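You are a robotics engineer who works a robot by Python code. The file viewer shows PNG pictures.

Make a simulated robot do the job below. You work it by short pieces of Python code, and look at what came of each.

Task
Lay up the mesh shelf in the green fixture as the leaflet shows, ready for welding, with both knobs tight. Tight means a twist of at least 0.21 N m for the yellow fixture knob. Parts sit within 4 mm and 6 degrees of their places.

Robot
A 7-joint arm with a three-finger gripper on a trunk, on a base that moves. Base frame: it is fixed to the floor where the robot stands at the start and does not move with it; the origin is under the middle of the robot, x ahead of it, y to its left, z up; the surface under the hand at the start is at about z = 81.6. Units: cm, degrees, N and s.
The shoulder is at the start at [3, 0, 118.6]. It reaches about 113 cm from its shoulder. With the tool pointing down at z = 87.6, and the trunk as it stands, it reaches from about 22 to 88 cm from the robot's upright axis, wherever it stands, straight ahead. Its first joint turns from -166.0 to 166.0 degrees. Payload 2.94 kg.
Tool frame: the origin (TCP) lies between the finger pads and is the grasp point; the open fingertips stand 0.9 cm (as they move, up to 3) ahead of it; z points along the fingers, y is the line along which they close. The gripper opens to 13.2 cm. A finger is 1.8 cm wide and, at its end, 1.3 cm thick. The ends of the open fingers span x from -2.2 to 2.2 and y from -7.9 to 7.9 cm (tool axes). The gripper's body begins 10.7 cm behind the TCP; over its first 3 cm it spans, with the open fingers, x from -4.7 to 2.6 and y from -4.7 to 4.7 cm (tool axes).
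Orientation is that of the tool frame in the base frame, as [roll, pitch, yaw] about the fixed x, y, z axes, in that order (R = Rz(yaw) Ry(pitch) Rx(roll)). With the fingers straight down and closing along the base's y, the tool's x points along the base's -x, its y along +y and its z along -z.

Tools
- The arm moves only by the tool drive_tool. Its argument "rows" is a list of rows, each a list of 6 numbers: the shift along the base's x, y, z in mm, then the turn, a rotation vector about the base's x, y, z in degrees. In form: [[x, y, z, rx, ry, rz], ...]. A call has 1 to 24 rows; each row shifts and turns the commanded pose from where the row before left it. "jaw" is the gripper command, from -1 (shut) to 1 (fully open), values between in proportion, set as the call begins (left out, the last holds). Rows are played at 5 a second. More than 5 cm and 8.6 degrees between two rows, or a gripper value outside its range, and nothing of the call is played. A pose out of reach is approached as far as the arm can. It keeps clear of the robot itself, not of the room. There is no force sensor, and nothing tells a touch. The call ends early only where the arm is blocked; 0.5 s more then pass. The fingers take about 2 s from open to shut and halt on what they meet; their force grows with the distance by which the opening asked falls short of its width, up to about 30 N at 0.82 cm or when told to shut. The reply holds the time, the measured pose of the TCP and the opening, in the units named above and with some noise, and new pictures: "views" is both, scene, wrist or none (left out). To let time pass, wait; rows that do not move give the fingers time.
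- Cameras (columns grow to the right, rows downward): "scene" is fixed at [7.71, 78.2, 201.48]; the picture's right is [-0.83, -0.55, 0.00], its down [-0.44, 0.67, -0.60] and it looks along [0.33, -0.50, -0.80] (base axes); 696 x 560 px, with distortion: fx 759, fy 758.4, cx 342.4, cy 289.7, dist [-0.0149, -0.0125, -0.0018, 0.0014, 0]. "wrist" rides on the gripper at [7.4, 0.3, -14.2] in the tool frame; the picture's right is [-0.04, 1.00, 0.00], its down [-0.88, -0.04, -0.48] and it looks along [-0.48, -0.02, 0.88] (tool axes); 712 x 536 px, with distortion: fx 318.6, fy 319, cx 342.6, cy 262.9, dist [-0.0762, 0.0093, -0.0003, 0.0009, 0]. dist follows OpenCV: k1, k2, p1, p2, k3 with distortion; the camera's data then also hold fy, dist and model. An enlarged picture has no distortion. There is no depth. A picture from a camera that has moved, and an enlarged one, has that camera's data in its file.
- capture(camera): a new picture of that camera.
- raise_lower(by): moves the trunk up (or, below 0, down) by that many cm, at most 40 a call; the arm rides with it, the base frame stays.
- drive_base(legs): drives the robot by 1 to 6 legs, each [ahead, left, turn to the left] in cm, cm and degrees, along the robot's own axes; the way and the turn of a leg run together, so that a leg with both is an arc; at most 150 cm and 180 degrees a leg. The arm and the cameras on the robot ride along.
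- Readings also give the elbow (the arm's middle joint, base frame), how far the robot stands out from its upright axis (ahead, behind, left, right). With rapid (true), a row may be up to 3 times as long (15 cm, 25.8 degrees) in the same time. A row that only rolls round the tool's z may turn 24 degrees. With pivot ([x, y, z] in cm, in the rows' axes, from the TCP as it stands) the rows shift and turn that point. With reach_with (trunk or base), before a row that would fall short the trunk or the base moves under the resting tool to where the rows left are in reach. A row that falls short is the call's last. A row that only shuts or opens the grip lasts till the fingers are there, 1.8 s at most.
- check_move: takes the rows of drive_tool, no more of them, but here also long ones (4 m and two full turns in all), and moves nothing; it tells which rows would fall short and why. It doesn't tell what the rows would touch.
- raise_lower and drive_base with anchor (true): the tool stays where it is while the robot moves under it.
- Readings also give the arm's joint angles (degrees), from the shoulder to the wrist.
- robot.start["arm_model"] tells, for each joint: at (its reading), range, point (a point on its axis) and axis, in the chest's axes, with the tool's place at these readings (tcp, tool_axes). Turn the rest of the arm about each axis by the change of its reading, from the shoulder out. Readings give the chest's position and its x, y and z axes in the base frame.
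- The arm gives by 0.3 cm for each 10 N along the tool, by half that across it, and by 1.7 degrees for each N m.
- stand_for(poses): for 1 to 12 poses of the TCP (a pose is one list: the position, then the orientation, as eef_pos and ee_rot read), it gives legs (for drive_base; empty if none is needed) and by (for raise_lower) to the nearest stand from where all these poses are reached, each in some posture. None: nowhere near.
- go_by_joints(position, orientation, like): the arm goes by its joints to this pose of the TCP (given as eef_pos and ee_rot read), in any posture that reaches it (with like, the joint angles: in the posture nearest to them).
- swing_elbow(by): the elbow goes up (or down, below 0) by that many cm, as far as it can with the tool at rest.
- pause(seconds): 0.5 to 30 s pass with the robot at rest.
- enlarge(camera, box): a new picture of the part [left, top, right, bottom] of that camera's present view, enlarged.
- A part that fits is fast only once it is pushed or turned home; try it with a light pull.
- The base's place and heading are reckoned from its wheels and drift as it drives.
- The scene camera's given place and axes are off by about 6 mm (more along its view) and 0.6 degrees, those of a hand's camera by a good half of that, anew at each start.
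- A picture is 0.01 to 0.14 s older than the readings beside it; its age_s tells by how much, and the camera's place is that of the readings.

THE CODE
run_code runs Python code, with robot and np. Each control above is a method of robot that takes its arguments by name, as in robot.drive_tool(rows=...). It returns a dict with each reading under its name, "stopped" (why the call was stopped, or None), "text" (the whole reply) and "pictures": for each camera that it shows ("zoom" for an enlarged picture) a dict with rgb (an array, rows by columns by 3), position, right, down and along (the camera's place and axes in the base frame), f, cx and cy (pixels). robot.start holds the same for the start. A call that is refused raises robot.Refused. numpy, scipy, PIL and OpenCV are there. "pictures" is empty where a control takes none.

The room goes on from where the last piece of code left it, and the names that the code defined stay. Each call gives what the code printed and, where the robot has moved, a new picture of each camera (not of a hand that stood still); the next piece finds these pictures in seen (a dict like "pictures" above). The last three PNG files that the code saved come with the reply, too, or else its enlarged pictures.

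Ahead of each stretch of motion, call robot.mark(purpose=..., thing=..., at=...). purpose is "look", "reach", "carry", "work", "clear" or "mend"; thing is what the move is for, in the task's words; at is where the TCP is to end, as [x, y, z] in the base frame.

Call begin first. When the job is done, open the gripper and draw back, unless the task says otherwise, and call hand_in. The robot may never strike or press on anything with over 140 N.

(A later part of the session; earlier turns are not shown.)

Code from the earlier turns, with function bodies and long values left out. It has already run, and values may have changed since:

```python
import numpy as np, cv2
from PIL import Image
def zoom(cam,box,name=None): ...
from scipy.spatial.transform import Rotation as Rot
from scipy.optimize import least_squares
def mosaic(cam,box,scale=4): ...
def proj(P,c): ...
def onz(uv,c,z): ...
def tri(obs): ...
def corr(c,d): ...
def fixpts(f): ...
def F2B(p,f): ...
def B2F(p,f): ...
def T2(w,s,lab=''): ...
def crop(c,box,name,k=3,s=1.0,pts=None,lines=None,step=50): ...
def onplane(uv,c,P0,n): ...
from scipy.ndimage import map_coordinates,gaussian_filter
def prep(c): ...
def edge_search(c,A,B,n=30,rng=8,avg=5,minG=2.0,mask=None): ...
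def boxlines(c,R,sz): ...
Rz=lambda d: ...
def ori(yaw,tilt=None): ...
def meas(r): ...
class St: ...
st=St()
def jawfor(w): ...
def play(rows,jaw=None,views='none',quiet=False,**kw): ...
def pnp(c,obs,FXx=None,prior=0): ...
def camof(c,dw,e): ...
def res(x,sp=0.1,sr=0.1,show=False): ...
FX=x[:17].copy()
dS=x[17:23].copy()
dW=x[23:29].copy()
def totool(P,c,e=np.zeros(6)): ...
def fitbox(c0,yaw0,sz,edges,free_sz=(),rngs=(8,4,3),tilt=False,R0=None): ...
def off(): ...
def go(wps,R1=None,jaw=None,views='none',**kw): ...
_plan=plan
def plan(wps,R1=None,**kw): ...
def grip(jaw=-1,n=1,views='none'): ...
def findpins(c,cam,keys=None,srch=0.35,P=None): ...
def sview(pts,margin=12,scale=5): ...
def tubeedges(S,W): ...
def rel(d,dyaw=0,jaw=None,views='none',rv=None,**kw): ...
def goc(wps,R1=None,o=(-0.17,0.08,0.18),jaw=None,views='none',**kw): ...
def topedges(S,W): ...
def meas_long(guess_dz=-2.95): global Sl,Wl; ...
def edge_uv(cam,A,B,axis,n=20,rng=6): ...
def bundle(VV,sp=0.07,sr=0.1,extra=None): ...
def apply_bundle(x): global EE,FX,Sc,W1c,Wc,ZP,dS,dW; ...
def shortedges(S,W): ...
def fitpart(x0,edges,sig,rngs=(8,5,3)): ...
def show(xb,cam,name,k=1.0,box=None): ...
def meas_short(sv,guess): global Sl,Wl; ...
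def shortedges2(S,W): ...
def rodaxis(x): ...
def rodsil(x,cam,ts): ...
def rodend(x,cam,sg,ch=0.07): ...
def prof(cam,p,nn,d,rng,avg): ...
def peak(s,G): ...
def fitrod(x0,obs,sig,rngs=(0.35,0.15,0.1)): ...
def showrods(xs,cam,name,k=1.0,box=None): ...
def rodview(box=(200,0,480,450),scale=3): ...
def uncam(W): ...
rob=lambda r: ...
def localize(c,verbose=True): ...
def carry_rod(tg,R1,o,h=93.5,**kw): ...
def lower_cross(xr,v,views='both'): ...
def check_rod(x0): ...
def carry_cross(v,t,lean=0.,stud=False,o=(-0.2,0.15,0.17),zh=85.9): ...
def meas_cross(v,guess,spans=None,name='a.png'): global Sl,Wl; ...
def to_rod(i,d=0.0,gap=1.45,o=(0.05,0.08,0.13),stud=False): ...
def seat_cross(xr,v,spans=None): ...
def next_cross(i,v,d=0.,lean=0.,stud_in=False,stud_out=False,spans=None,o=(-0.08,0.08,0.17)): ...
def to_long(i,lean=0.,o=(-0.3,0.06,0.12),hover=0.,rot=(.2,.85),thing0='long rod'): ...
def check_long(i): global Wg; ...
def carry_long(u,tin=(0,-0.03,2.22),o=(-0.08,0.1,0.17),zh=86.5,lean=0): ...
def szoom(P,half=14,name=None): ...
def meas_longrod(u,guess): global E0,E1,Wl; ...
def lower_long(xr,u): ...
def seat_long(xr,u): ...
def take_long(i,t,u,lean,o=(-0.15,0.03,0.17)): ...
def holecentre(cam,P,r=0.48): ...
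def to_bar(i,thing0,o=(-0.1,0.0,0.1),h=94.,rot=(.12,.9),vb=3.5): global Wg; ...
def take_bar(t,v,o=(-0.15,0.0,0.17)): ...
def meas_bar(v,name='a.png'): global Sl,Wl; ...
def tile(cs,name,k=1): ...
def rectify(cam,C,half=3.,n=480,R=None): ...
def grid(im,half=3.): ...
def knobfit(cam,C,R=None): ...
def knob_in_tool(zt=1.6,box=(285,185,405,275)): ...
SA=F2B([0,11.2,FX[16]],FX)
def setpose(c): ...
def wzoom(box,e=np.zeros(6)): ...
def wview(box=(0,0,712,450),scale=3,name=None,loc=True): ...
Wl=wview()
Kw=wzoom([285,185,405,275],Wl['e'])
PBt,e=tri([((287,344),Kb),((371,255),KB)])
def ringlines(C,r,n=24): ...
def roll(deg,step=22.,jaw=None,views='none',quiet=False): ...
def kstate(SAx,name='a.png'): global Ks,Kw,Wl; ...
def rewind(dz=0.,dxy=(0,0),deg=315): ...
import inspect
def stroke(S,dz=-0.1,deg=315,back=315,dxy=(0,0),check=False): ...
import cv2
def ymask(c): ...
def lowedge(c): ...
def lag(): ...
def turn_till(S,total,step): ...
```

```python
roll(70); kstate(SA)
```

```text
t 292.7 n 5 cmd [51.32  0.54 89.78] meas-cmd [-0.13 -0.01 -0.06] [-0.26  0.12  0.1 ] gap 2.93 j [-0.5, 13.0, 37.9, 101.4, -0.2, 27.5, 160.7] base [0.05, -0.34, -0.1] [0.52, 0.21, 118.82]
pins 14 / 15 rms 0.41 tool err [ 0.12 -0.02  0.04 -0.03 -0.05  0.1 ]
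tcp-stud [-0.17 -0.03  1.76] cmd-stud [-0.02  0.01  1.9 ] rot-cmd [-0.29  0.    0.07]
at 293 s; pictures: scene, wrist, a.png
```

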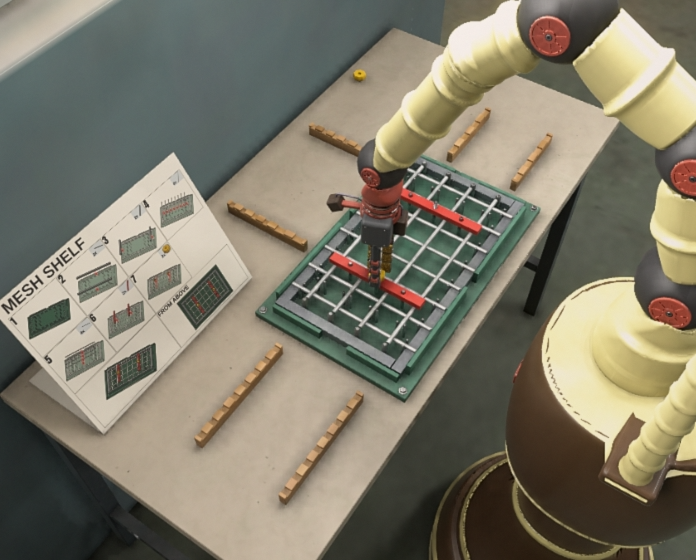

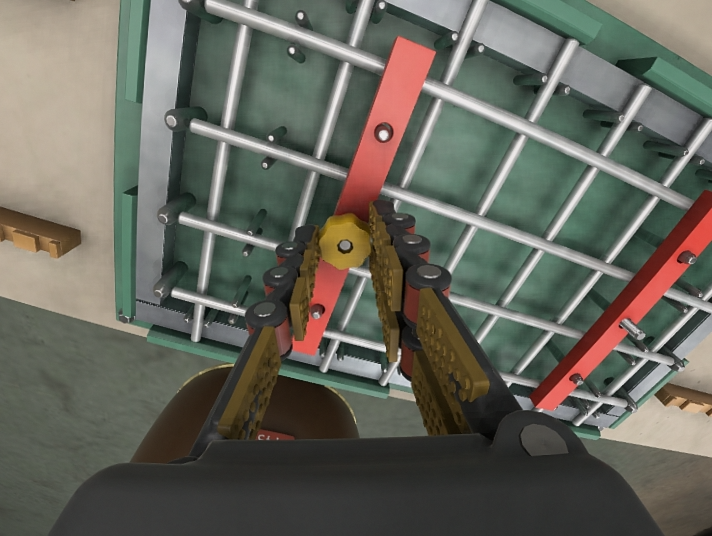

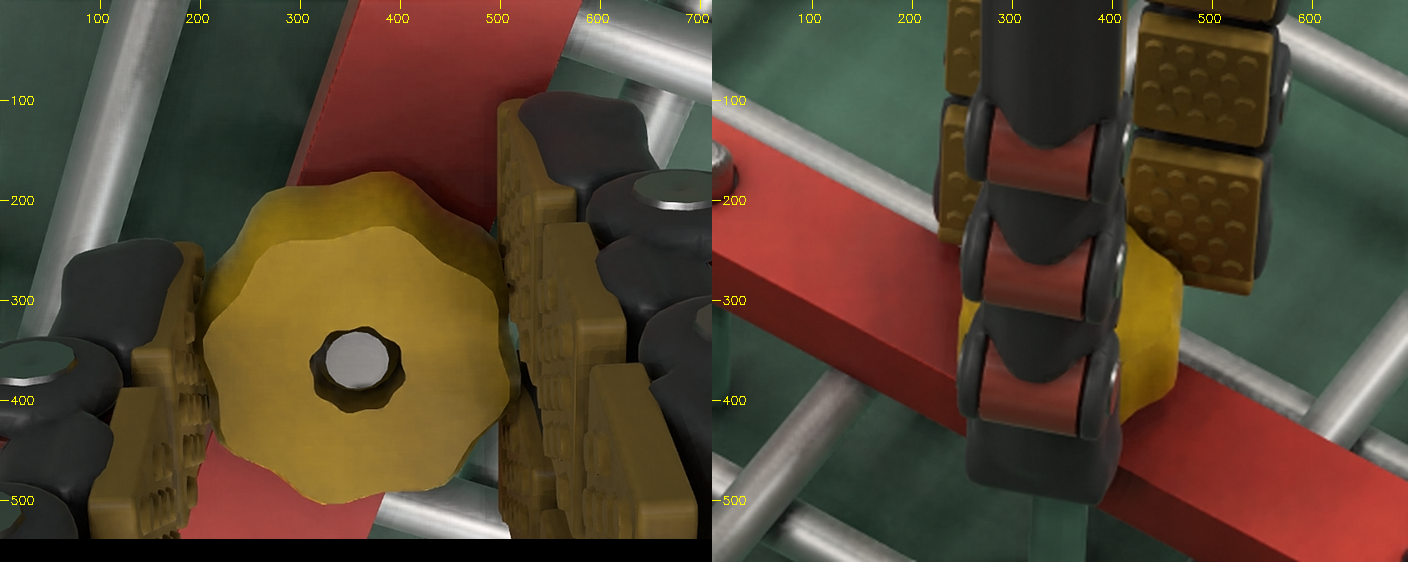

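```python
from scipy.ndimage import map_coordinates
from scipy.optimize import minimize
def kangle(K,S,ztop,name=None):
    C=np.array([S[0],S[1],ztop]); n=440; k=100.
    im=rectify(K,C,2.2,n).astype(float)
    ims=[gaussian_filter(im[...,i],0.8) for i in range(3)]
    th=np.radians(np.arange(0,360,2.))
    def cont(p,dr=0):
        r=p[2]+p[4]*np.cos(8*(th-np.radians(p[3])))+dr
        return 219.5+(p[0]+r*np.cos(th))*k,219.5-(p[1]+r*np.sin(th))*k
    def sc(p,w=0.025):
        x1,y1=cont(p,w); x0,y0=cont(p,-w)
        d=np.sqrt(sum((map_coordinates(i,[y1,x1],order=1)-map_coordinates(i,[y0,x0],order=1))**2 for i in ims))
        return -np.sqrt(d).mean()
    best=None
    for ph in np.arange(0,45,4.5):
        for dx in(-.08,0,.08):
            for dy in(-.08,0,.08):
                p=np.array([dx,dy,1.47,ph,0.05]); s=sc(p,0.05)
                if best is None or s<best[0]: best=(s,p)
    p=best[1]; sca=np.array([.03,.03,.03,2,.01])
    for w in(0.05,0.025,0.015):
        r=minimize(lambda q:sc(p+q*sca,w),np.zeros(5),method='Nelder-Mead',options=dict(initial_simplex=np.r_[np.zeros((1,5)),np.eye(5)],xatol=.01,fatol=1e-4)); p=p+r.x*sca
    o=np.ascontiguousarray(im.astype(np.uint8)); x,y=cont(p)
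    for a,b in zip(x[::2],y[::2]): cv2.circle(o,(int(round(a)),int(round(b))),1,(255,0,255),-1)
    if name: Image.fromarray(o).resize((880,880)).save(name)
    return p
for i in range(3):
    kstate(SA,'a.png'); print(kangle(Kw,SA,88.08,'c.png'))
```

```text
pins 17 / 18 rms 0.54 tool err [ 0.12 -0.02  0.04  0.01 -0.05  0.1 ]
tcp-stud [-0.17 -0.03  1.75] cmd-stud [-0.02  0.01  1.9 ] rot-cmd [-0.25 -0.    0.07]
[-0.03 -0.02  1.4   5.36  0.06]
pins 15 / 16 rms 0.57 tool err [ 0.12 -0.02  0.04  0.   -0.04  0.1 ]
tcp-stud [-0.17 -0.03  1.76] cmd-stud [-0.02  0.01  1.9 ] rot-cmd [-0.26  0.    0.07]
[-0.03 -0.02  1.4   5.34  0.06]
pins 15 / 16 rms 0.42 tool err [ 0.12 -0.02  0.04 -0.01 -0.05  0.1 ]
tcp-stud [-0.17 -0.03  1.76] cmd-stud [-0.02  0.01  1.9 ] rot-cmd [-0.27 -0.    0.07]
[-0.03 -0.02  1.4   5.32  0.06]
at 293 s; pictures: a.png, c.png
```

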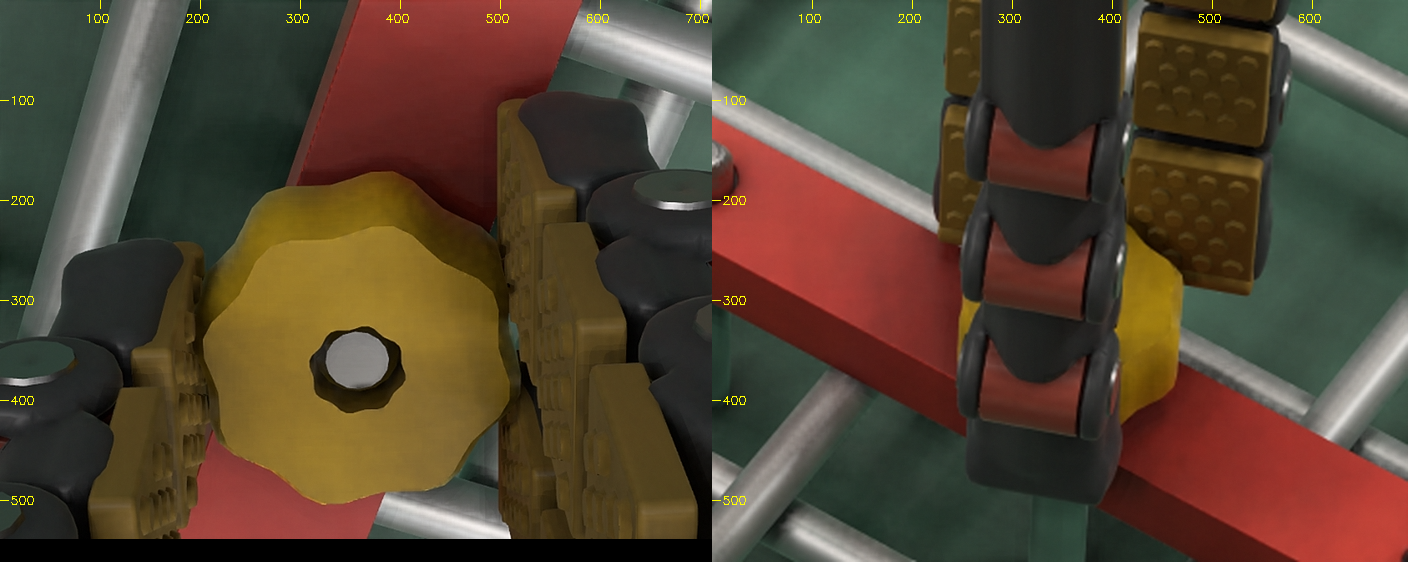

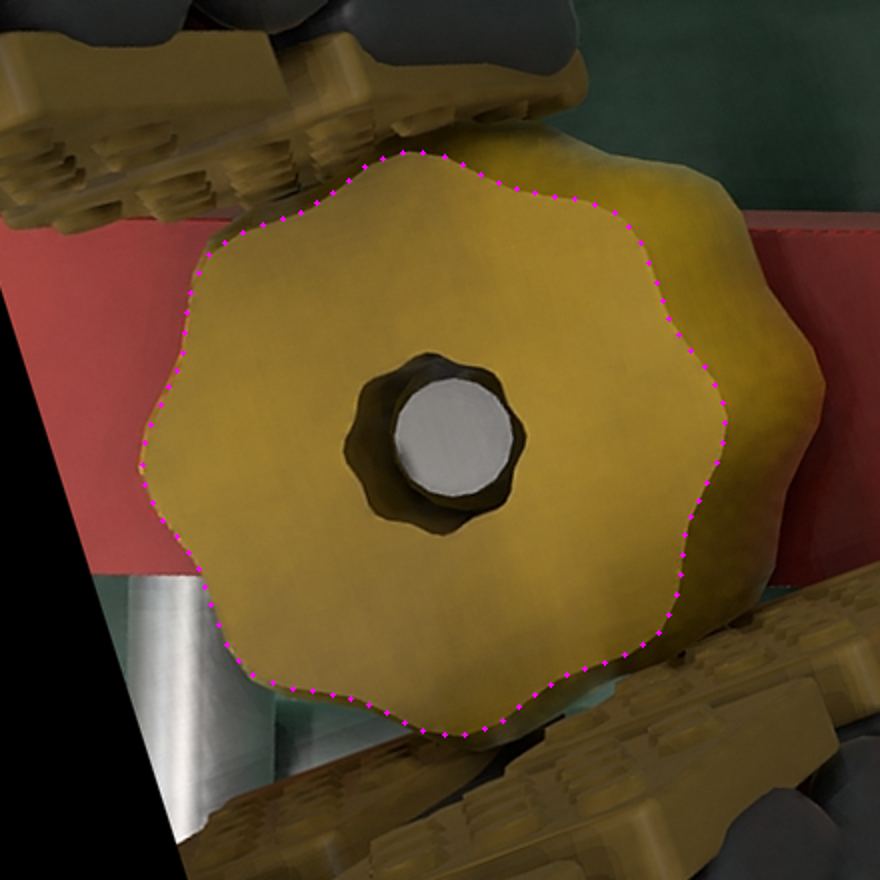

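```python
roll(7); kstate(SA,'a.png'); print(kangle(Kw,SA,88.08))
```

```text
t 293.2 n 1 cmd [51.32  0.54 89.78] meas-cmd [-0.15  0.03 -0.05] [-0.09  0.39  0.8 ] gap 2.93 j [-0.5, 13.1, 37.9, 101.3, -0.2, 27.8, 167.0] base [0.05, -0.34, -0.1] [0.56, 0.09, 118.82]
pins 11 / 11 rms 0.53 tool err [ 0.1  -0.09  0.13 -0.03 -0.03  0.11]
tcp-stud [-0.19  0.03  1.77] cmd-stud [-0.02  0.01  1.9 ] rot-cmd [-0.22  0.32  0.84]
[-0.03 -0.02  1.4   5.3   0.06]
at 293 s; pictures: scene, wrist, a.png
```

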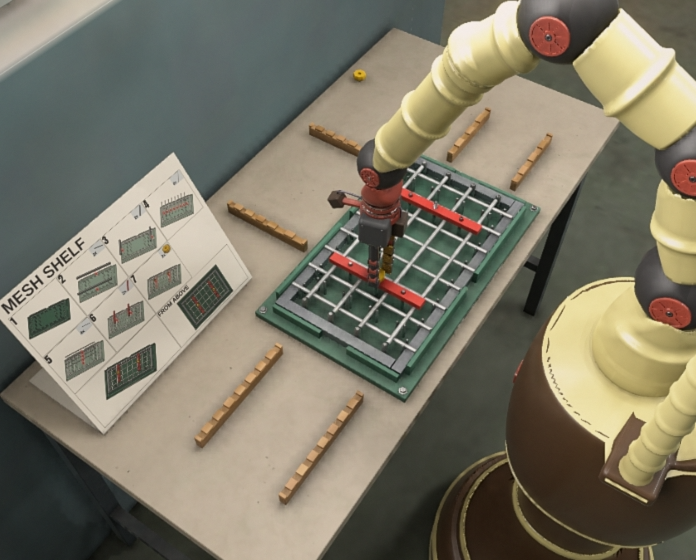

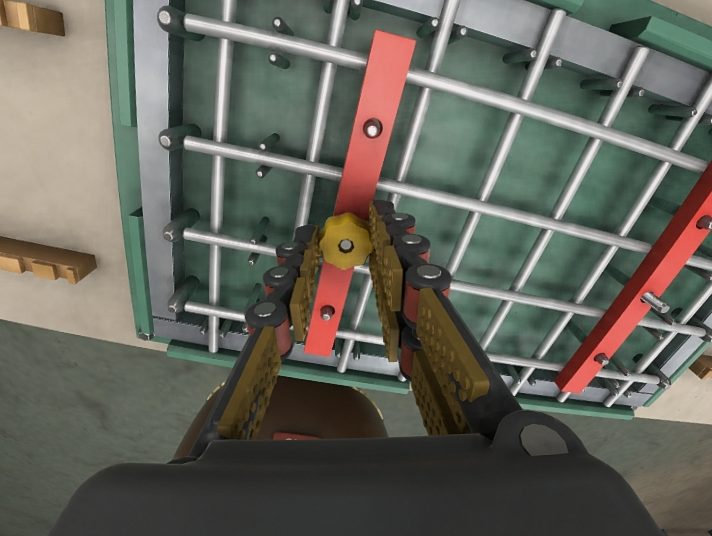

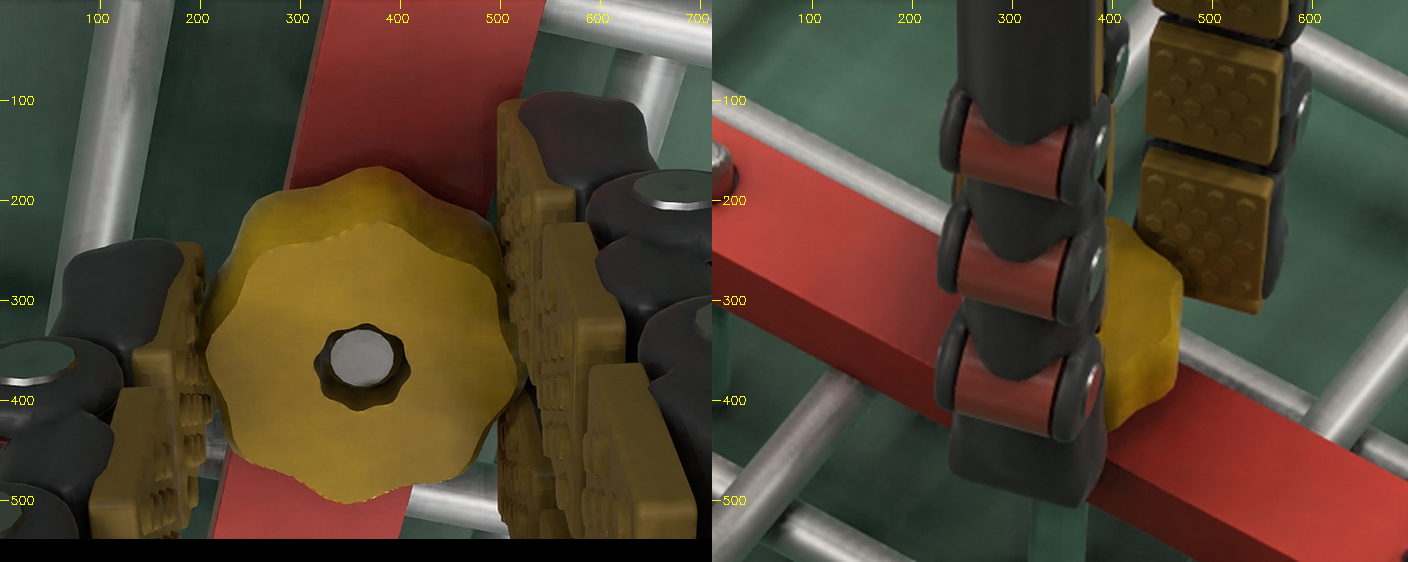

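```python
SB=np.array(F2B([0,-11.2,87.88])).ravel(); print(SB)
KB=np.array([90.7,-55.6,81.76])
e=lambda R:R.as_euler('xyz',degrees=True).tolist()
print(robot.stand_for(poses=[[90.7,-55.6,83.3]+e(ori(0,0)),[90.7,-55.6,90]+e(ori(0,0)),[50.9,-21.9,89.7]+e(ori(0,0))])['text'])
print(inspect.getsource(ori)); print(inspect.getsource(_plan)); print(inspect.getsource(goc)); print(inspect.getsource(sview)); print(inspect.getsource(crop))
Z1=corr(zoom('scene',[420,200,696,560]),dS)
Z2=wzoom([130,330,430,500],Wl['e'])
tile([Z1,Z2],'a.png')
```

```text
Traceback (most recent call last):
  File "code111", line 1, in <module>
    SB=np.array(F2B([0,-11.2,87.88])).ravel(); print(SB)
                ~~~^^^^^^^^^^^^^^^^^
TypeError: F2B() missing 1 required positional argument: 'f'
at 293 s; pictures: none, as the robot has not moved
```

```python
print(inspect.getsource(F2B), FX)
SB=np.array(F2B([0,-11.2,87.88],FX)).ravel(); print(SB, F2B([0,11.2,87.88],FX))
KB=np.array([90.7,-55.6,81.76])
eul=lambda R:R.as_euler('xyz',degrees=True).tolist()
print(robot.stand_for(poses=[[90.7,-55.6,83.3]+eul(ori(0,0)),[90.7,-55.6,90]+eul(ori(0,0)),[50.9,-21.9,89.7]+eul(ori(0,0))])['text'])
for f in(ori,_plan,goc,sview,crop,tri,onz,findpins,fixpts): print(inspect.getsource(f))
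Z1=corr(zoom('scene',[420,200,696,560]),dS)
Z2=wzoom([130,330,430,500],Wl['e'])
tile([Z1,Z2],'a.png')
```

```text
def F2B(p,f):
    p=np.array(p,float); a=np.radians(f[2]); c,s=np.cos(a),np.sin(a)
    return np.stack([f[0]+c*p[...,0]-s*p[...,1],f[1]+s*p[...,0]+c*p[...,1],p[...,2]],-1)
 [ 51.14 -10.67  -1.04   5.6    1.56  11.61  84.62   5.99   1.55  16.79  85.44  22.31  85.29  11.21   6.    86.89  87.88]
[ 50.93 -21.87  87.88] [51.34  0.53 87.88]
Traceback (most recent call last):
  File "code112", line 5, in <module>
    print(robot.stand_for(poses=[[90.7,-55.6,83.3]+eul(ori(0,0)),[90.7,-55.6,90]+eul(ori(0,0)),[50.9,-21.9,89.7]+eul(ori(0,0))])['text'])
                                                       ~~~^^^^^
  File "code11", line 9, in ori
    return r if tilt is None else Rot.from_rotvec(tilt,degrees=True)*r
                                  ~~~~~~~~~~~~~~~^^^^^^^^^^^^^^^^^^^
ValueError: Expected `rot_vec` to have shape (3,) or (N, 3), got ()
at 293 s; pictures: none, as the robot has not moved
```

```python
print(robot.stand_for(poses=[[90.7,-55.6,83.3]+eul(ori(0)),[90.7,-55.6,90]+eul(ori(0)),[50.9,-21.9,89.7]+eul(ori(0))])['text'])
Z1=corr(zoom('scene',[420,200,696,560]),dS)
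Z2=wzoom([130,330,430,500],Wl['e'])
tile([Z1,Z2],'a.png')
```

```text
legs: [[22.5, -45.0, 0.0]]
by: 20.0
at 293 s; pictures: scene, wrist, a.png
```

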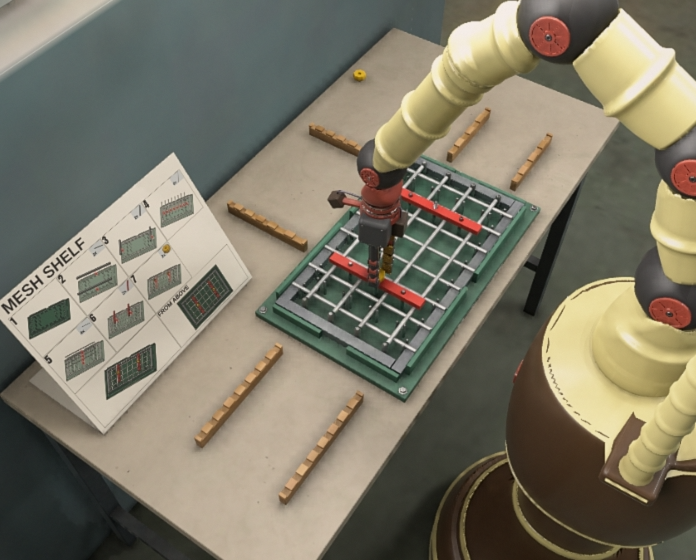

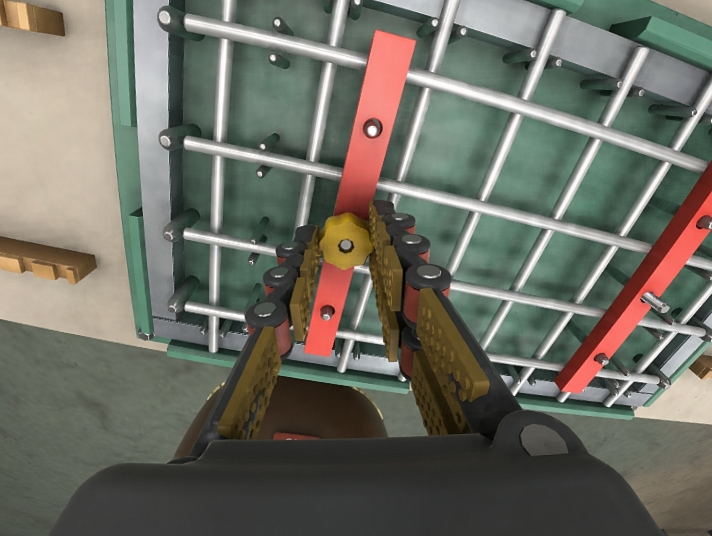

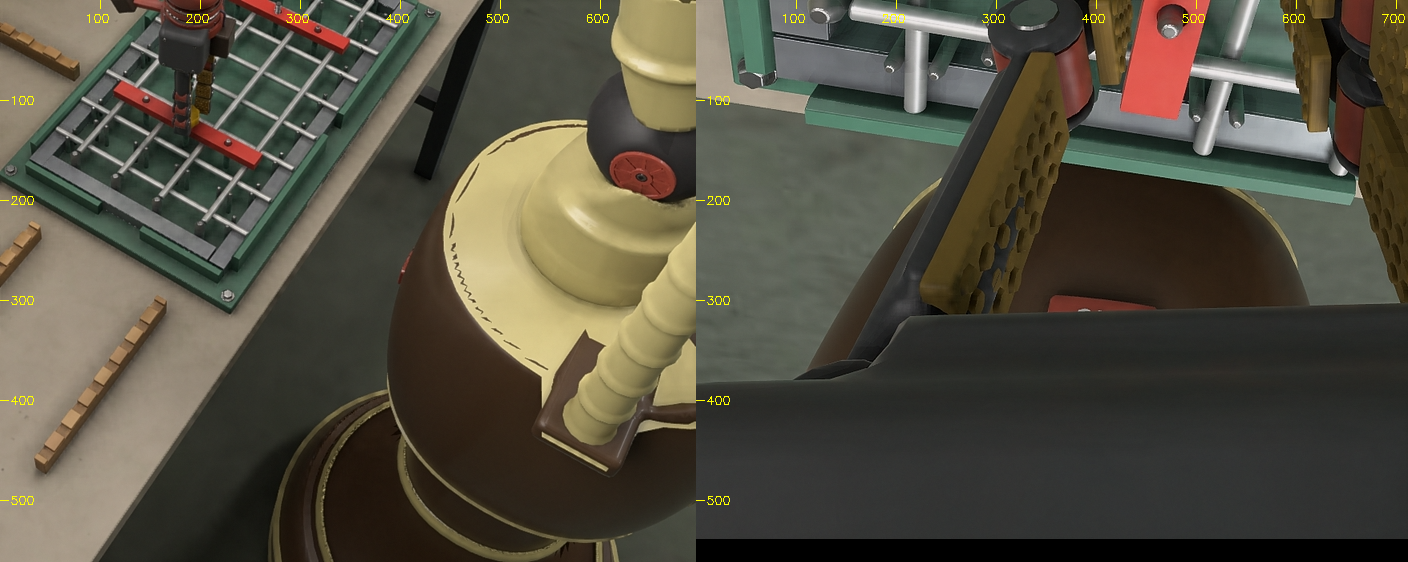

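```python
ax=np.array([0.05,-0.34])
for uv in [(470,160),(445,195),(420,240),(400,275),(392,320),(387,370),(392,410),(405,440),(440,480)]:
    zs=np.arange(40,125,.25); P=np.array([onz(np.array([uv],float),Z1,z)[0] for z in zs]); r=np.linalg.norm(P[:,:2]-ax,axis=1)
    i=r.argmin(); print(uv,'min r',r[i].round(1),'z',zs[i],'r at z 70,75,80',[r[np.searchsorted(zs,z)].round(1) for z in(70,75,80)])
for uv in [(480,5),(400,120),(250,335),(100,550)]: print('edge',onz(np.array([uv],float),Z1,80)[0])
print('leg foot',onz(np.array([(416,176),(432,180)],float),Z1,0))
print(robot.start['text'][:1500])
print(robot.start['arm_model'])
```

```text
(470, 160) min r 17.9 z 105.25 r at z 70,75,80 [np.float64(33.5), np.float64(30.2), np.float64(27.1)]
(445, 195) min r 19.0 z 98.75 r at z 70,75,80 [np.float64(28.6), np.float64(25.9), np.float64(23.6)]
(420, 240) min r 19.8 z 89.5 r at z 70,75,80 [np.float64(23.9), np.float64(22.1), np.float64(20.8)]
(400, 275) min r 20.5 z 81.5 r at z 70,75,80 [np.float64(21.8), np.float64(21.0), np.float64(20.6)]
(392, 320) min r 19.6 z 70.75 r at z 70,75,80 [np.float64(19.6), np.float64(19.8), np.float64(20.4)]
(387, 370) min r 18.0 z 57.5 r at z 70,75,80 [np.float64(19.2), np.float64(20.3), np.float64(21.7)]
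(392, 410) min r 15.4 z 46.25 r at z 70,75,80 [np.float64(19.5), np.float64(21.1), np.float64(22.9)]
(405, 440) min r 12.1 z 40.0 r at z 70,75,80 [np.float64(19.5), np.float64(21.4), np.float64(23.5)]
(440, 480) min r 6.8 z 40.0 r at z 70,75,80 [np.float64(19.0), np.float64(21.2), np.float64(23.5)]
edge [ 30.   -44.09  80.  ]
edge [ 30.56 -19.25  80.  ]
edge [31.44 18.53 80.  ]
edge [32.14 48.11 80.  ]
leg foot [[ 36.05 -72.03   0.  ]
 [ 32.83 -72.92   0.  ]]
time: 0.0
eef_pos: [48.92, -12.06, 113.71]
ee_rot: [-180.0, -0.1, -180.0]
finger_gap: 13.21
joint angles: [14.8, -1.7, 20.9, 105.2, 0.0, 55.5, -14.9]
elbow: [13.44, -2.85, 160.67]
trunk travel left (down, up): [-25.0, 29.0]
robot x, y, heading: [0.05, -0.34, -0.1]
stands out: [54.8, 27.0, 27.3, 27.0]
chest position: [0.42, -0.02, 118.45]
chest axes: [[1.0, 0.0, -0.0034], [0.0, 1.0, -0.0002], [0.0034, 0.0002, 1.0]]
{'at': [14.85, -1.71, 20.89, 105.22, 0.04, 55.47, -14.87], 'range': [[-164.0, 164.0], [-84.0, 118.0], [-26.0, 95.0], [2.0, 147.0], [-164.0, 164.0], [-115.0, 115.0], [-172.0, 172.0]], 'point': [[2.66, -0.02, -17.68], [2.6, -0.02, 0.12], [1.88, 0.15, 22.46], [12.71, -2.75, 42.25], [25.53, -6.14, 38.26], [47.97, -12.07, 22.48], [48.01, -12.07, 15.48]], 'axis': [[0.0034, 0.0002, -1.0], [0.2562, 0.9666, 0.001], [0.2562, 0.9666, 0.001], [0.2562, 0.9666, 0.001], [0.7994, -0.2113, -0.5624], [0.2566, 0.9665, 0.0016], [0.0057, 0.0001, -1.0]], 'slides': [False, False, False, False, False, False, False], 'tcp': [48.12, -12.07, -4.32], 'tool_axes': [[-1.0, -0.0001, -0.0057], [-0.0001, 1.0, 0.0001], [0.0057, 0.0001, -1.0]]}
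at 293 s; pictures: none, as the robot has not moved
```

```python
Z3=corr(zoom('scene',[300,0,500,160]),dS)
Z4=corr(zoom('scene',[0,360,248,560]),dS)
def gam(c,g=0.6):
    q=dict(c); q['rgb']=(255*(c['rgb']/255.)**g).astype(np.uint8); return q
tile([gam(Z3),gam(Z4,.5)],'a.png')
Z5=corr(zoom('scene',[0,0,348,280]),dS)
tile([gam(Z5)],'b.png')
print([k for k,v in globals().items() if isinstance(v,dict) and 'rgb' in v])
```

```text
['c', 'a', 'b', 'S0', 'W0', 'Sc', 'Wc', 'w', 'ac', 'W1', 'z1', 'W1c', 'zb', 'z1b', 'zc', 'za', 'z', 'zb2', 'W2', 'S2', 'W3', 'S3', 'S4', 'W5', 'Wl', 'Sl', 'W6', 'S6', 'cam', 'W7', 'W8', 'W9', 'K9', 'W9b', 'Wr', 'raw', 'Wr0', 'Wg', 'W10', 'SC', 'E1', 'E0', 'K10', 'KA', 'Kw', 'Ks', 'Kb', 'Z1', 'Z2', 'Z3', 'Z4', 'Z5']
at 293 s; pictures: a.png, b.png
```

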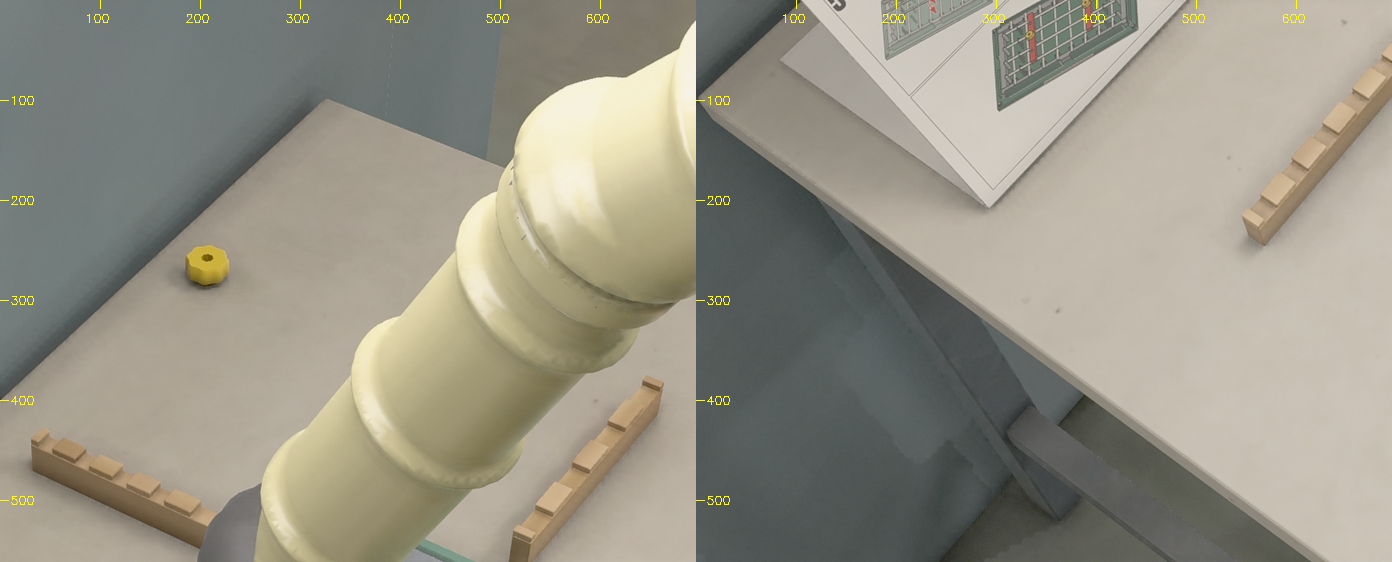

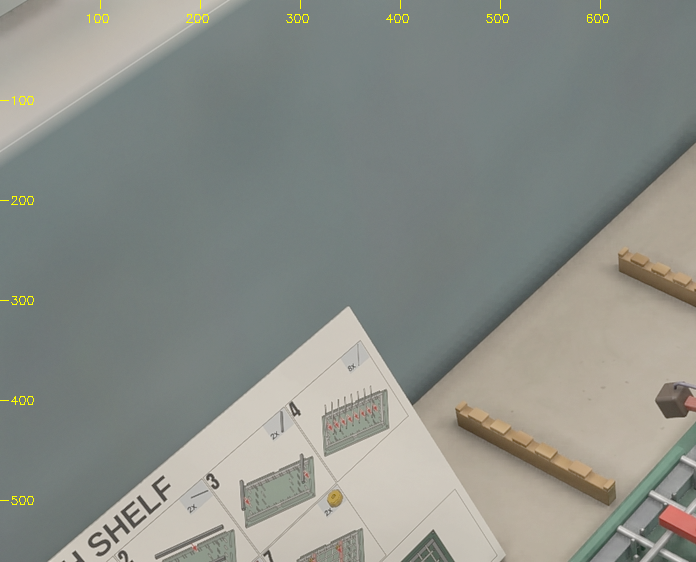

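```python
print('wall foot',onz(np.array([(940-696,560),(1000-696,490),(1085-696,397),(1060-696,423)],float),Z4,0))
print('table corner left',onz(np.array([(3,100)],float),Z4,80))
print('table far edge',onz(np.array([(327,100),(2,398),(160,252)],float),Z3,80))
print('knob',onz(np.array([(207,258)],float),Z3,81.76))
print('leg',onz(np.array([(1058-696,520),(1022-696,490)],float),Z4,0))
ZK=szoom(KB,12); print(kangle(ZK,KB,81.76,'c.png'))
H=szoom(st.p+[0,0,16],70); tile([H],'a.png',k=1.5)
```

```text
wall foot [[98.34 63.41  0.  ]
 [98.27 55.45  0.  ]
 [97.72 44.07  0.  ]
 [97.98 47.38  0.  ]]
table corner left [[96.89 56.53 80.  ]]
table far edge [[ 94.52 -79.07  80.  ]
 [ 95.53 -36.68  80.  ]
 [ 95.14 -56.25  80.  ]]
knob [[ 90.67 -55.57  81.76]]
leg [[91.62 54.53  0.  ]
 [96.5  54.29  0.  ]]
[-0.02 -0.02  1.4  23.05  0.06]
at 293 s; pictures: c.png, a.png
```

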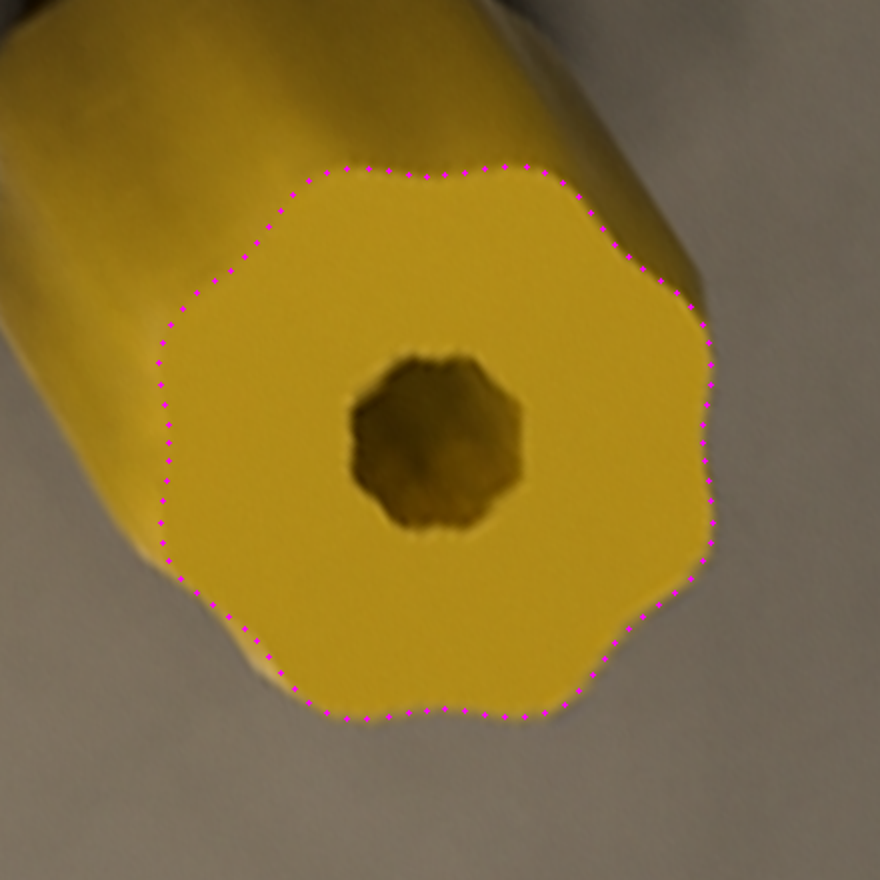

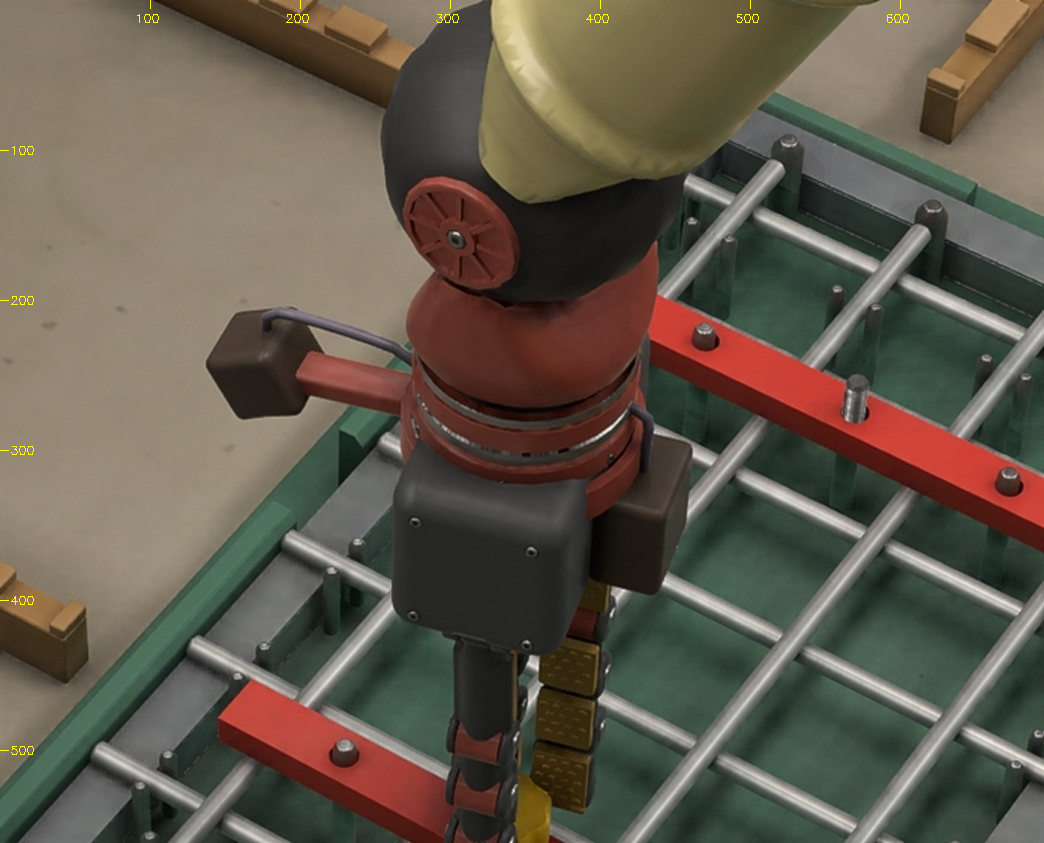

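```python
Z6=corr(zoom('scene',[70,480,170,560]),dS)
Z7=corr(zoom('scene',[0,0,150,120]),dS)
def stretch(c):
    q=dict(c); a=c['rgb'].astype(float); lo,hi=np.percentile(a,1),np.percentile(a,70); q['rgb']=np.clip((a-lo)/(hi-lo)*220,0,255).astype(np.uint8); return q
tile([stretch(Z6),Z7],'a.png')
```

```text
at 293 s; pictures: a.png
```

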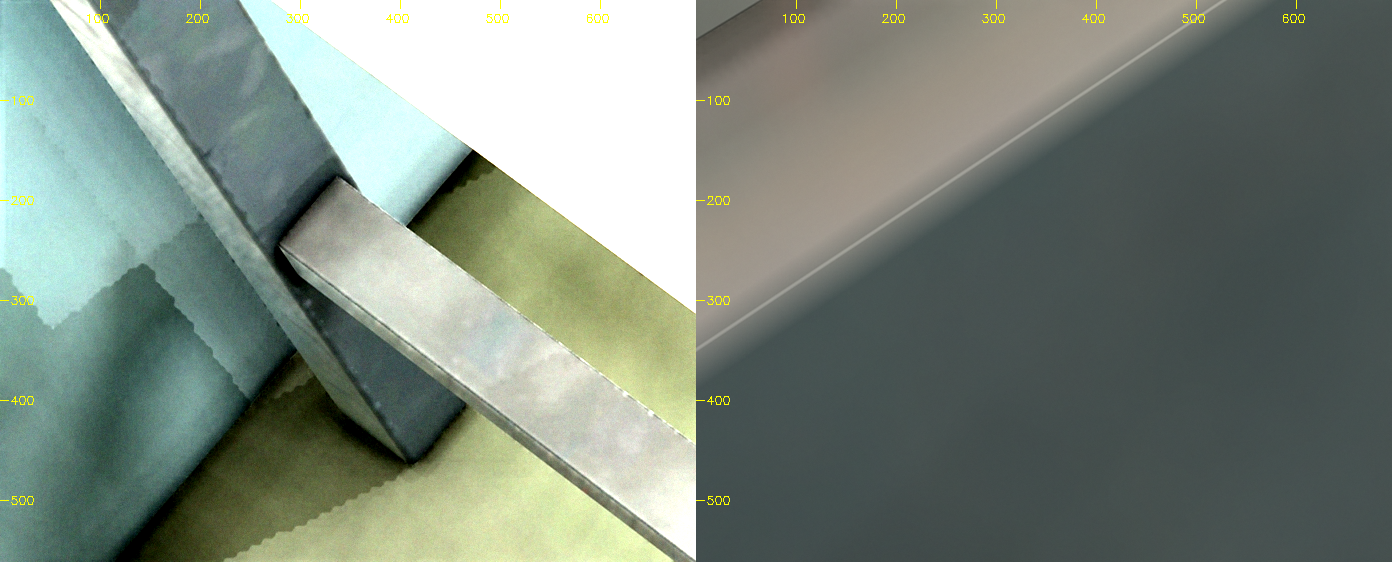

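```python
print('wall foot',onz(np.array([(112,558),(250,402),(292,352),(408,225),(474,151)],float),Z6,0))
print('leg',onz(np.array([(408,461),(340,410),(466,405)],float),Z6,0))
for z in(130,140,150): print(z,onz(np.array([(0,349),(530,0)],float),Z7,z))
print('table near edge', onz(np.array([(480,5),(100,550)],float),Z1,80))
```

```text
wall foot [[98.53 63.42  0.  ]
 [98.32 56.17  0.  ]
 [98.33 53.84  0.  ]
 [98.04 47.6   0.  ]
 [97.91 43.9   0.  ]]
leg [[91.63 54.52  0.  ]
 [95.19 54.49  0.  ]
 [91.24 51.68  0.  ]]
130 [[102.49  28.18 130.  ]
 [101.98   3.98 130.  ]]
140 [[ 89.26  35.23 140.  ]
 [ 88.83  14.42 140.  ]]
150 [[ 76.04  42.28 150.  ]
 [ 75.68  24.87 150.  ]]
table near edge [[ 30.   -44.09  80.  ]
 [ 32.14  48.11  80.  ]]
at 293 s; pictures: none, as the robot has not moved
```

```python
robot.mark(purpose='clear',thing='yellow knob on the left stud',at=[51.3,0.5,97.5])
grip(jawfor(5.2))
print(st.last['finger_gap'])
assert st.last['finger_gap']>4.0
play(plan([st.p+[0,0,7.7]],None,v=14,acc=30,rv=[0,0,14],rot=(0.4,1)))
Wpre=wview((0,0,712,450),scale=2.5); print(kangle(wzoom([290,130,410,220],Wpre['e']),SA,88.08,'c.png'))
pre=dict(st.last)
robot.mark(purpose='reach',thing='second yellow knob',at=[56.3,-35.5,97.5])
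r=robot.drive_base(legs=[[5,-36,0]]); print(r['text']); st.last=r
print(r['pictures']['scene']['position'])
```

```text
t 294.2 n 1 cmd [51.32  0.54 89.78] meas-cmd [ 0.05 -0.08  0.  ] [-0.05  0.19  0.1 ] gap 5.19 j [-0.4, 13.1, 37.9, 101.3, -0.1, 27.7, 167.4] base [0.05, -0.34, -0.1] [0.56, 0.08, 118.82]
5.19
t 295.8 n 6 cmd [51.32  0.54 97.48] meas-cmd [ 0.01 -0.19 -0.04] [ 0.27  0.14 -0.1 ] gap 5.19 j [-0.2, 6.5, 33.8, 103.7, 0.3, 35.9, 152.9] base [0.05, -0.34, -0.1] [0.52, 0.07, 118.82]
pins 29 / 31 rms 0.67 tool err [ 0.2   0.   -0.04  0.03 -0.1   0.01]
[0.04 0.02 1.51 5.   0.07]
time: 298.3
eef_pos: [55.97, -36.15, 97.63]
ee_rot: [179.9, 0.2, 26.8]
finger_gap: 5.19
joint angles: [-0.3, 6.4, 33.8, 103.7, 0.0, 36.0, 153.3]
elbow: [28.17, -36.59, 155.61]
trunk travel left (down, up): [-25.3, 28.7]
robot x, y, heading: [4.84, -36.55, -0.3]
stands out: [60.3, 27.4, 27.6, 27.0]
chest position: [5.28, -36.25, 118.85]
chest axes: [[1.0, -0.003, -0.0038], [0.0029, 1.0, -0.0021], [0.0038, 0.0021, 1.0]]
[  7.71  78.2  201.48]
at 298 s; pictures: scene, wrist, c.png
```

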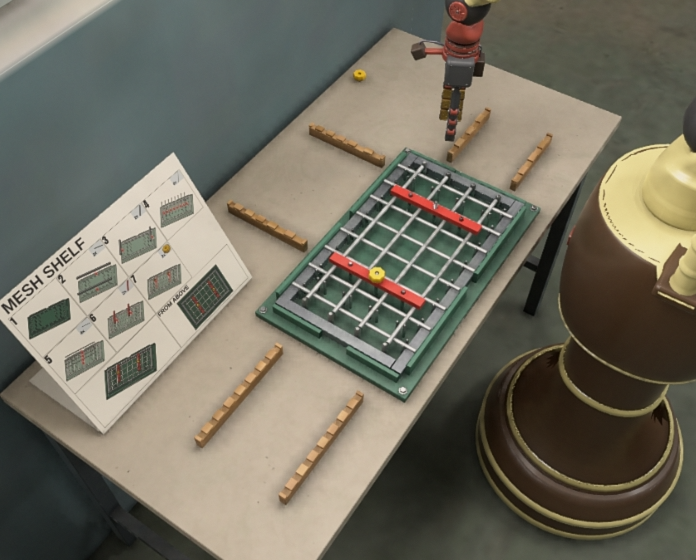

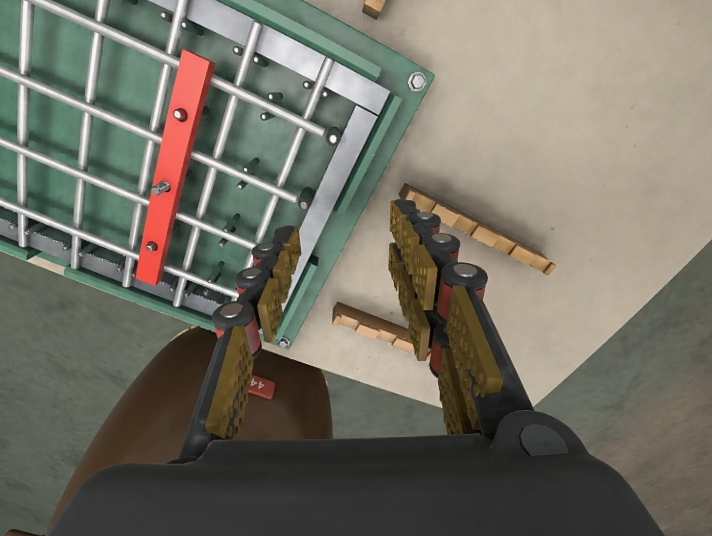

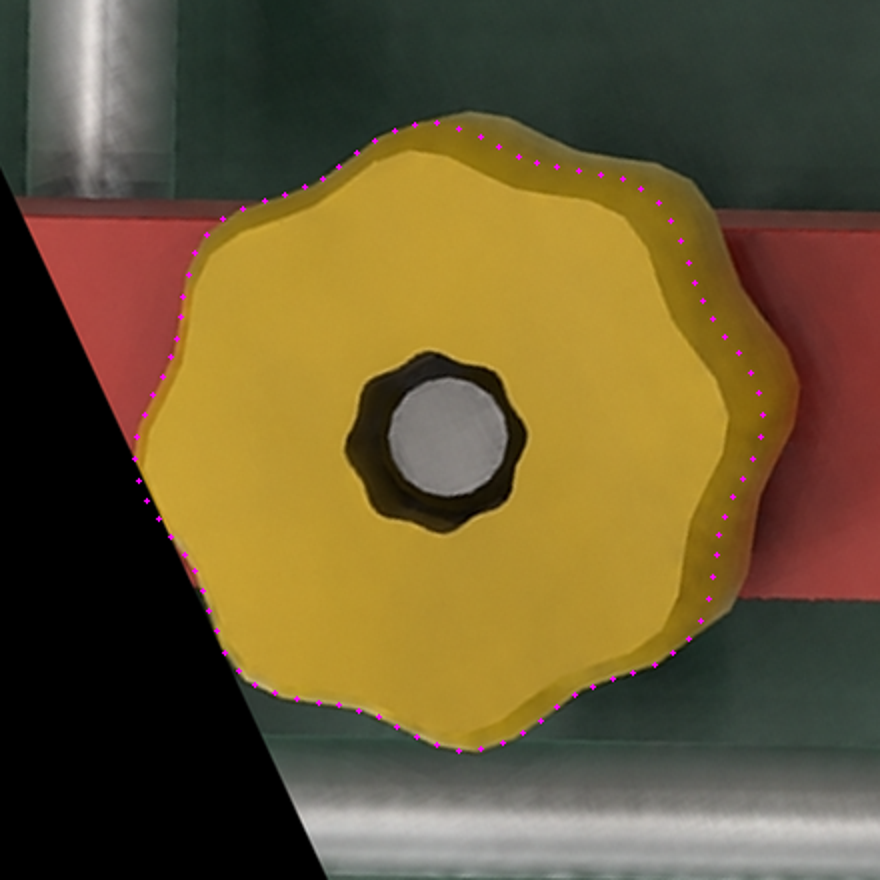

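```python
p,R=meas(st.last); st.p=p.copy(); st.R=R
def localize2(c,e0=np.zeros(6),sg=(.6,.6,.15,.12,.12,.5),srchs=(0.7,0.4,0.25),verbose=True):
    e=np.array(e0,float); P=fixpts(FX); sg=np.array(sg)
    for srch in srchs:
        obs=findpins(c,camof(c,dW,e),srch=srch)
        if len(obs)<3: print('few pins',list(obs)); return camof(c,dW,e),e,obs
        X=np.array([P[k] for k in obs]); U=np.array(list(obs.values()))
        for sc in(8,3,1.5):
            e=least_squares(lambda e:np.r_[rob((proj(X,camof(c,dW,e))-U).ravel()/sc),(e-e0)/sg],e).x
    rr=proj(X,camof(c,dW,e))-U; good=np.linalg.norm(rr,axis=1)<3.5
    if verbose: print('pins',good.sum(),'/',len(obs),'rms',np.sqrt((rr[good]**2).mean()).round(2),'tool err',e)
    return camof(c,dW,e),e,{k:obs[k] for k,g in zip(obs,good) if g}
c=setpose(mosaic('wrist',[0,0,440,400],3))
cam,eo,obs=localize2(c)
print(list(obs))
crop(cam,[0,0,5000,5000],'a.png',k=0.7,pts=np.array(list(fixpts(FX).values())),step=200);
```

```text
pins 15 / 15 rms 0.3 tool err [0.21 0.46 0.   0.03 0.04 0.14]
['f0', 'f1', 'f2', 'n3', 'f3', 'f4', 'f5', 'n6', 'r0', 'r2', 'r4', 'r5', 'r6', 'r7', 'R3']
at 298 s; pictures: a.png
```

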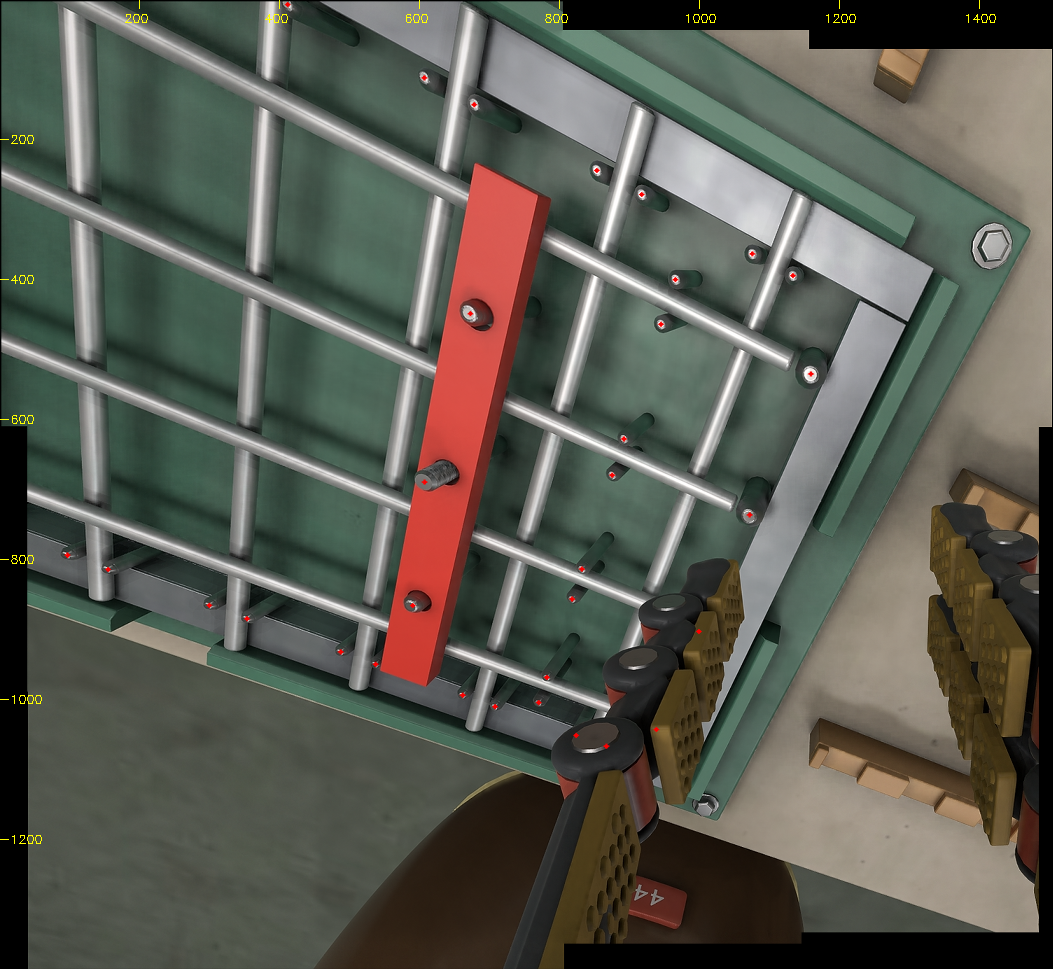

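```python
EO=np.array([0.15,0.45,0,0,0,0.1])
RB=ori(0.5,[0,-6,0]); zt=RB.apply([0,0,1]); print(zt)
KBc=np.array([90.68,-55.62,81.16])
GB=KBc-2.3*zt; print('grasp tcp (room)',GB)
oB=np.array([0.05,0.5,0.05])   # room minus commanded
HB=GB-5*zt
rv=(RB*st.R.inv()).as_rotvec(degrees=True); print(rv)
rows=plan([np.array([80,-53,96.]),HB-oB],RB,v=22,acc=35,w=41,blend=12,rot=(0,0.95))
print(len(rows),np.linalg.norm(rows[:,3:],axis=1).max(),np.linalg.norm(rows[:,:3],axis=1).max())
tot=[np.r_[rows[i:i+2,:3].sum(0),rows[i:i+2,3:].sum(0)].tolist() for i in range(0,len(rows),2)]
print(robot.check_move(rows=tot+[np.r_[5*zt*10,0,0,0].tolist()])['text'])
P=st.p+np.cumsum(rows[:,:3],0)/10; Rr=st.R
for x,p in zip(rows,P):
    Rr=Rot.from_rotvec(x[3:],degrees=True)*Rr; print(p.round(1),(p+Rr.apply([9.5,0,-14.2])).round(1))
```

```text
[ 0.1   0.   -0.99]
grasp tcp (room) [ 90.44 -55.62  83.45]
[ -7.81  -1.68 153.52]
23 7.972204037797657 25.554061432597987
every row is in reach
[ 56.5 -36.5  97.6] [ 64.9 -32.  111.8]
[ 57.8 -37.4  97.5] [ 65.8 -32.3 111.7]
[ 59.5 -38.6  97.4] [ 67.  -32.6 111.5]
[ 61.4 -40.   97.3] [ 68.  -32.9 111.4]
[ 63.2 -41.2  97.1] [ 68.6 -33.2 111.2]
[ 64.7 -42.3  97. ] [ 69.  -33.5 111. ]
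[ 66.2 -43.3  96.9] [ 69.2 -33.9 110.9]
[ 67.6 -44.3  96.8] [ 69.3 -34.5 110.7]
[ 69.  -45.3  96.7] [ 69.3 -35.2 110.6]
[ 70.4 -46.3  96.7] [ 69.2 -36.2 110.4]
[ 71.7 -47.2  96.5] [ 69.1 -37.3 110.2]
[ 73.1 -48.1  96.3] [ 69.1 -38.5 109.9]
[ 74.4 -48.9  96.1] [ 69.2 -39.9 109.6]
[ 75.8 -49.8  95.7] [ 69.3 -41.5 109.2]
[ 77.3 -50.6  95.3] [ 69.7 -43.2 108.7]
[ 78.8 -51.4  94.8] [ 70.2 -45.1 108.1]
[ 80.3 -52.2  94.2] [ 70.9 -47.  107.4]
[ 82.  -53.1  93.4] [ 71.9 -49.1 106.6]
[ 83.8 -53.9  92.5] [ 73.2 -51.3 105.6]
[ 85.9 -54.7  91.2] [ 75.  -53.5 104.4]
[ 87.9 -55.5  89.9] [ 76.9 -55.4 103. ]
[ 89.4 -56.   88.8] [ 78.4 -56.  101.9]
[ 89.9 -56.1  88.4] [ 78.9 -56.2 101.5]
at 298 s; pictures: scene, wrist
```

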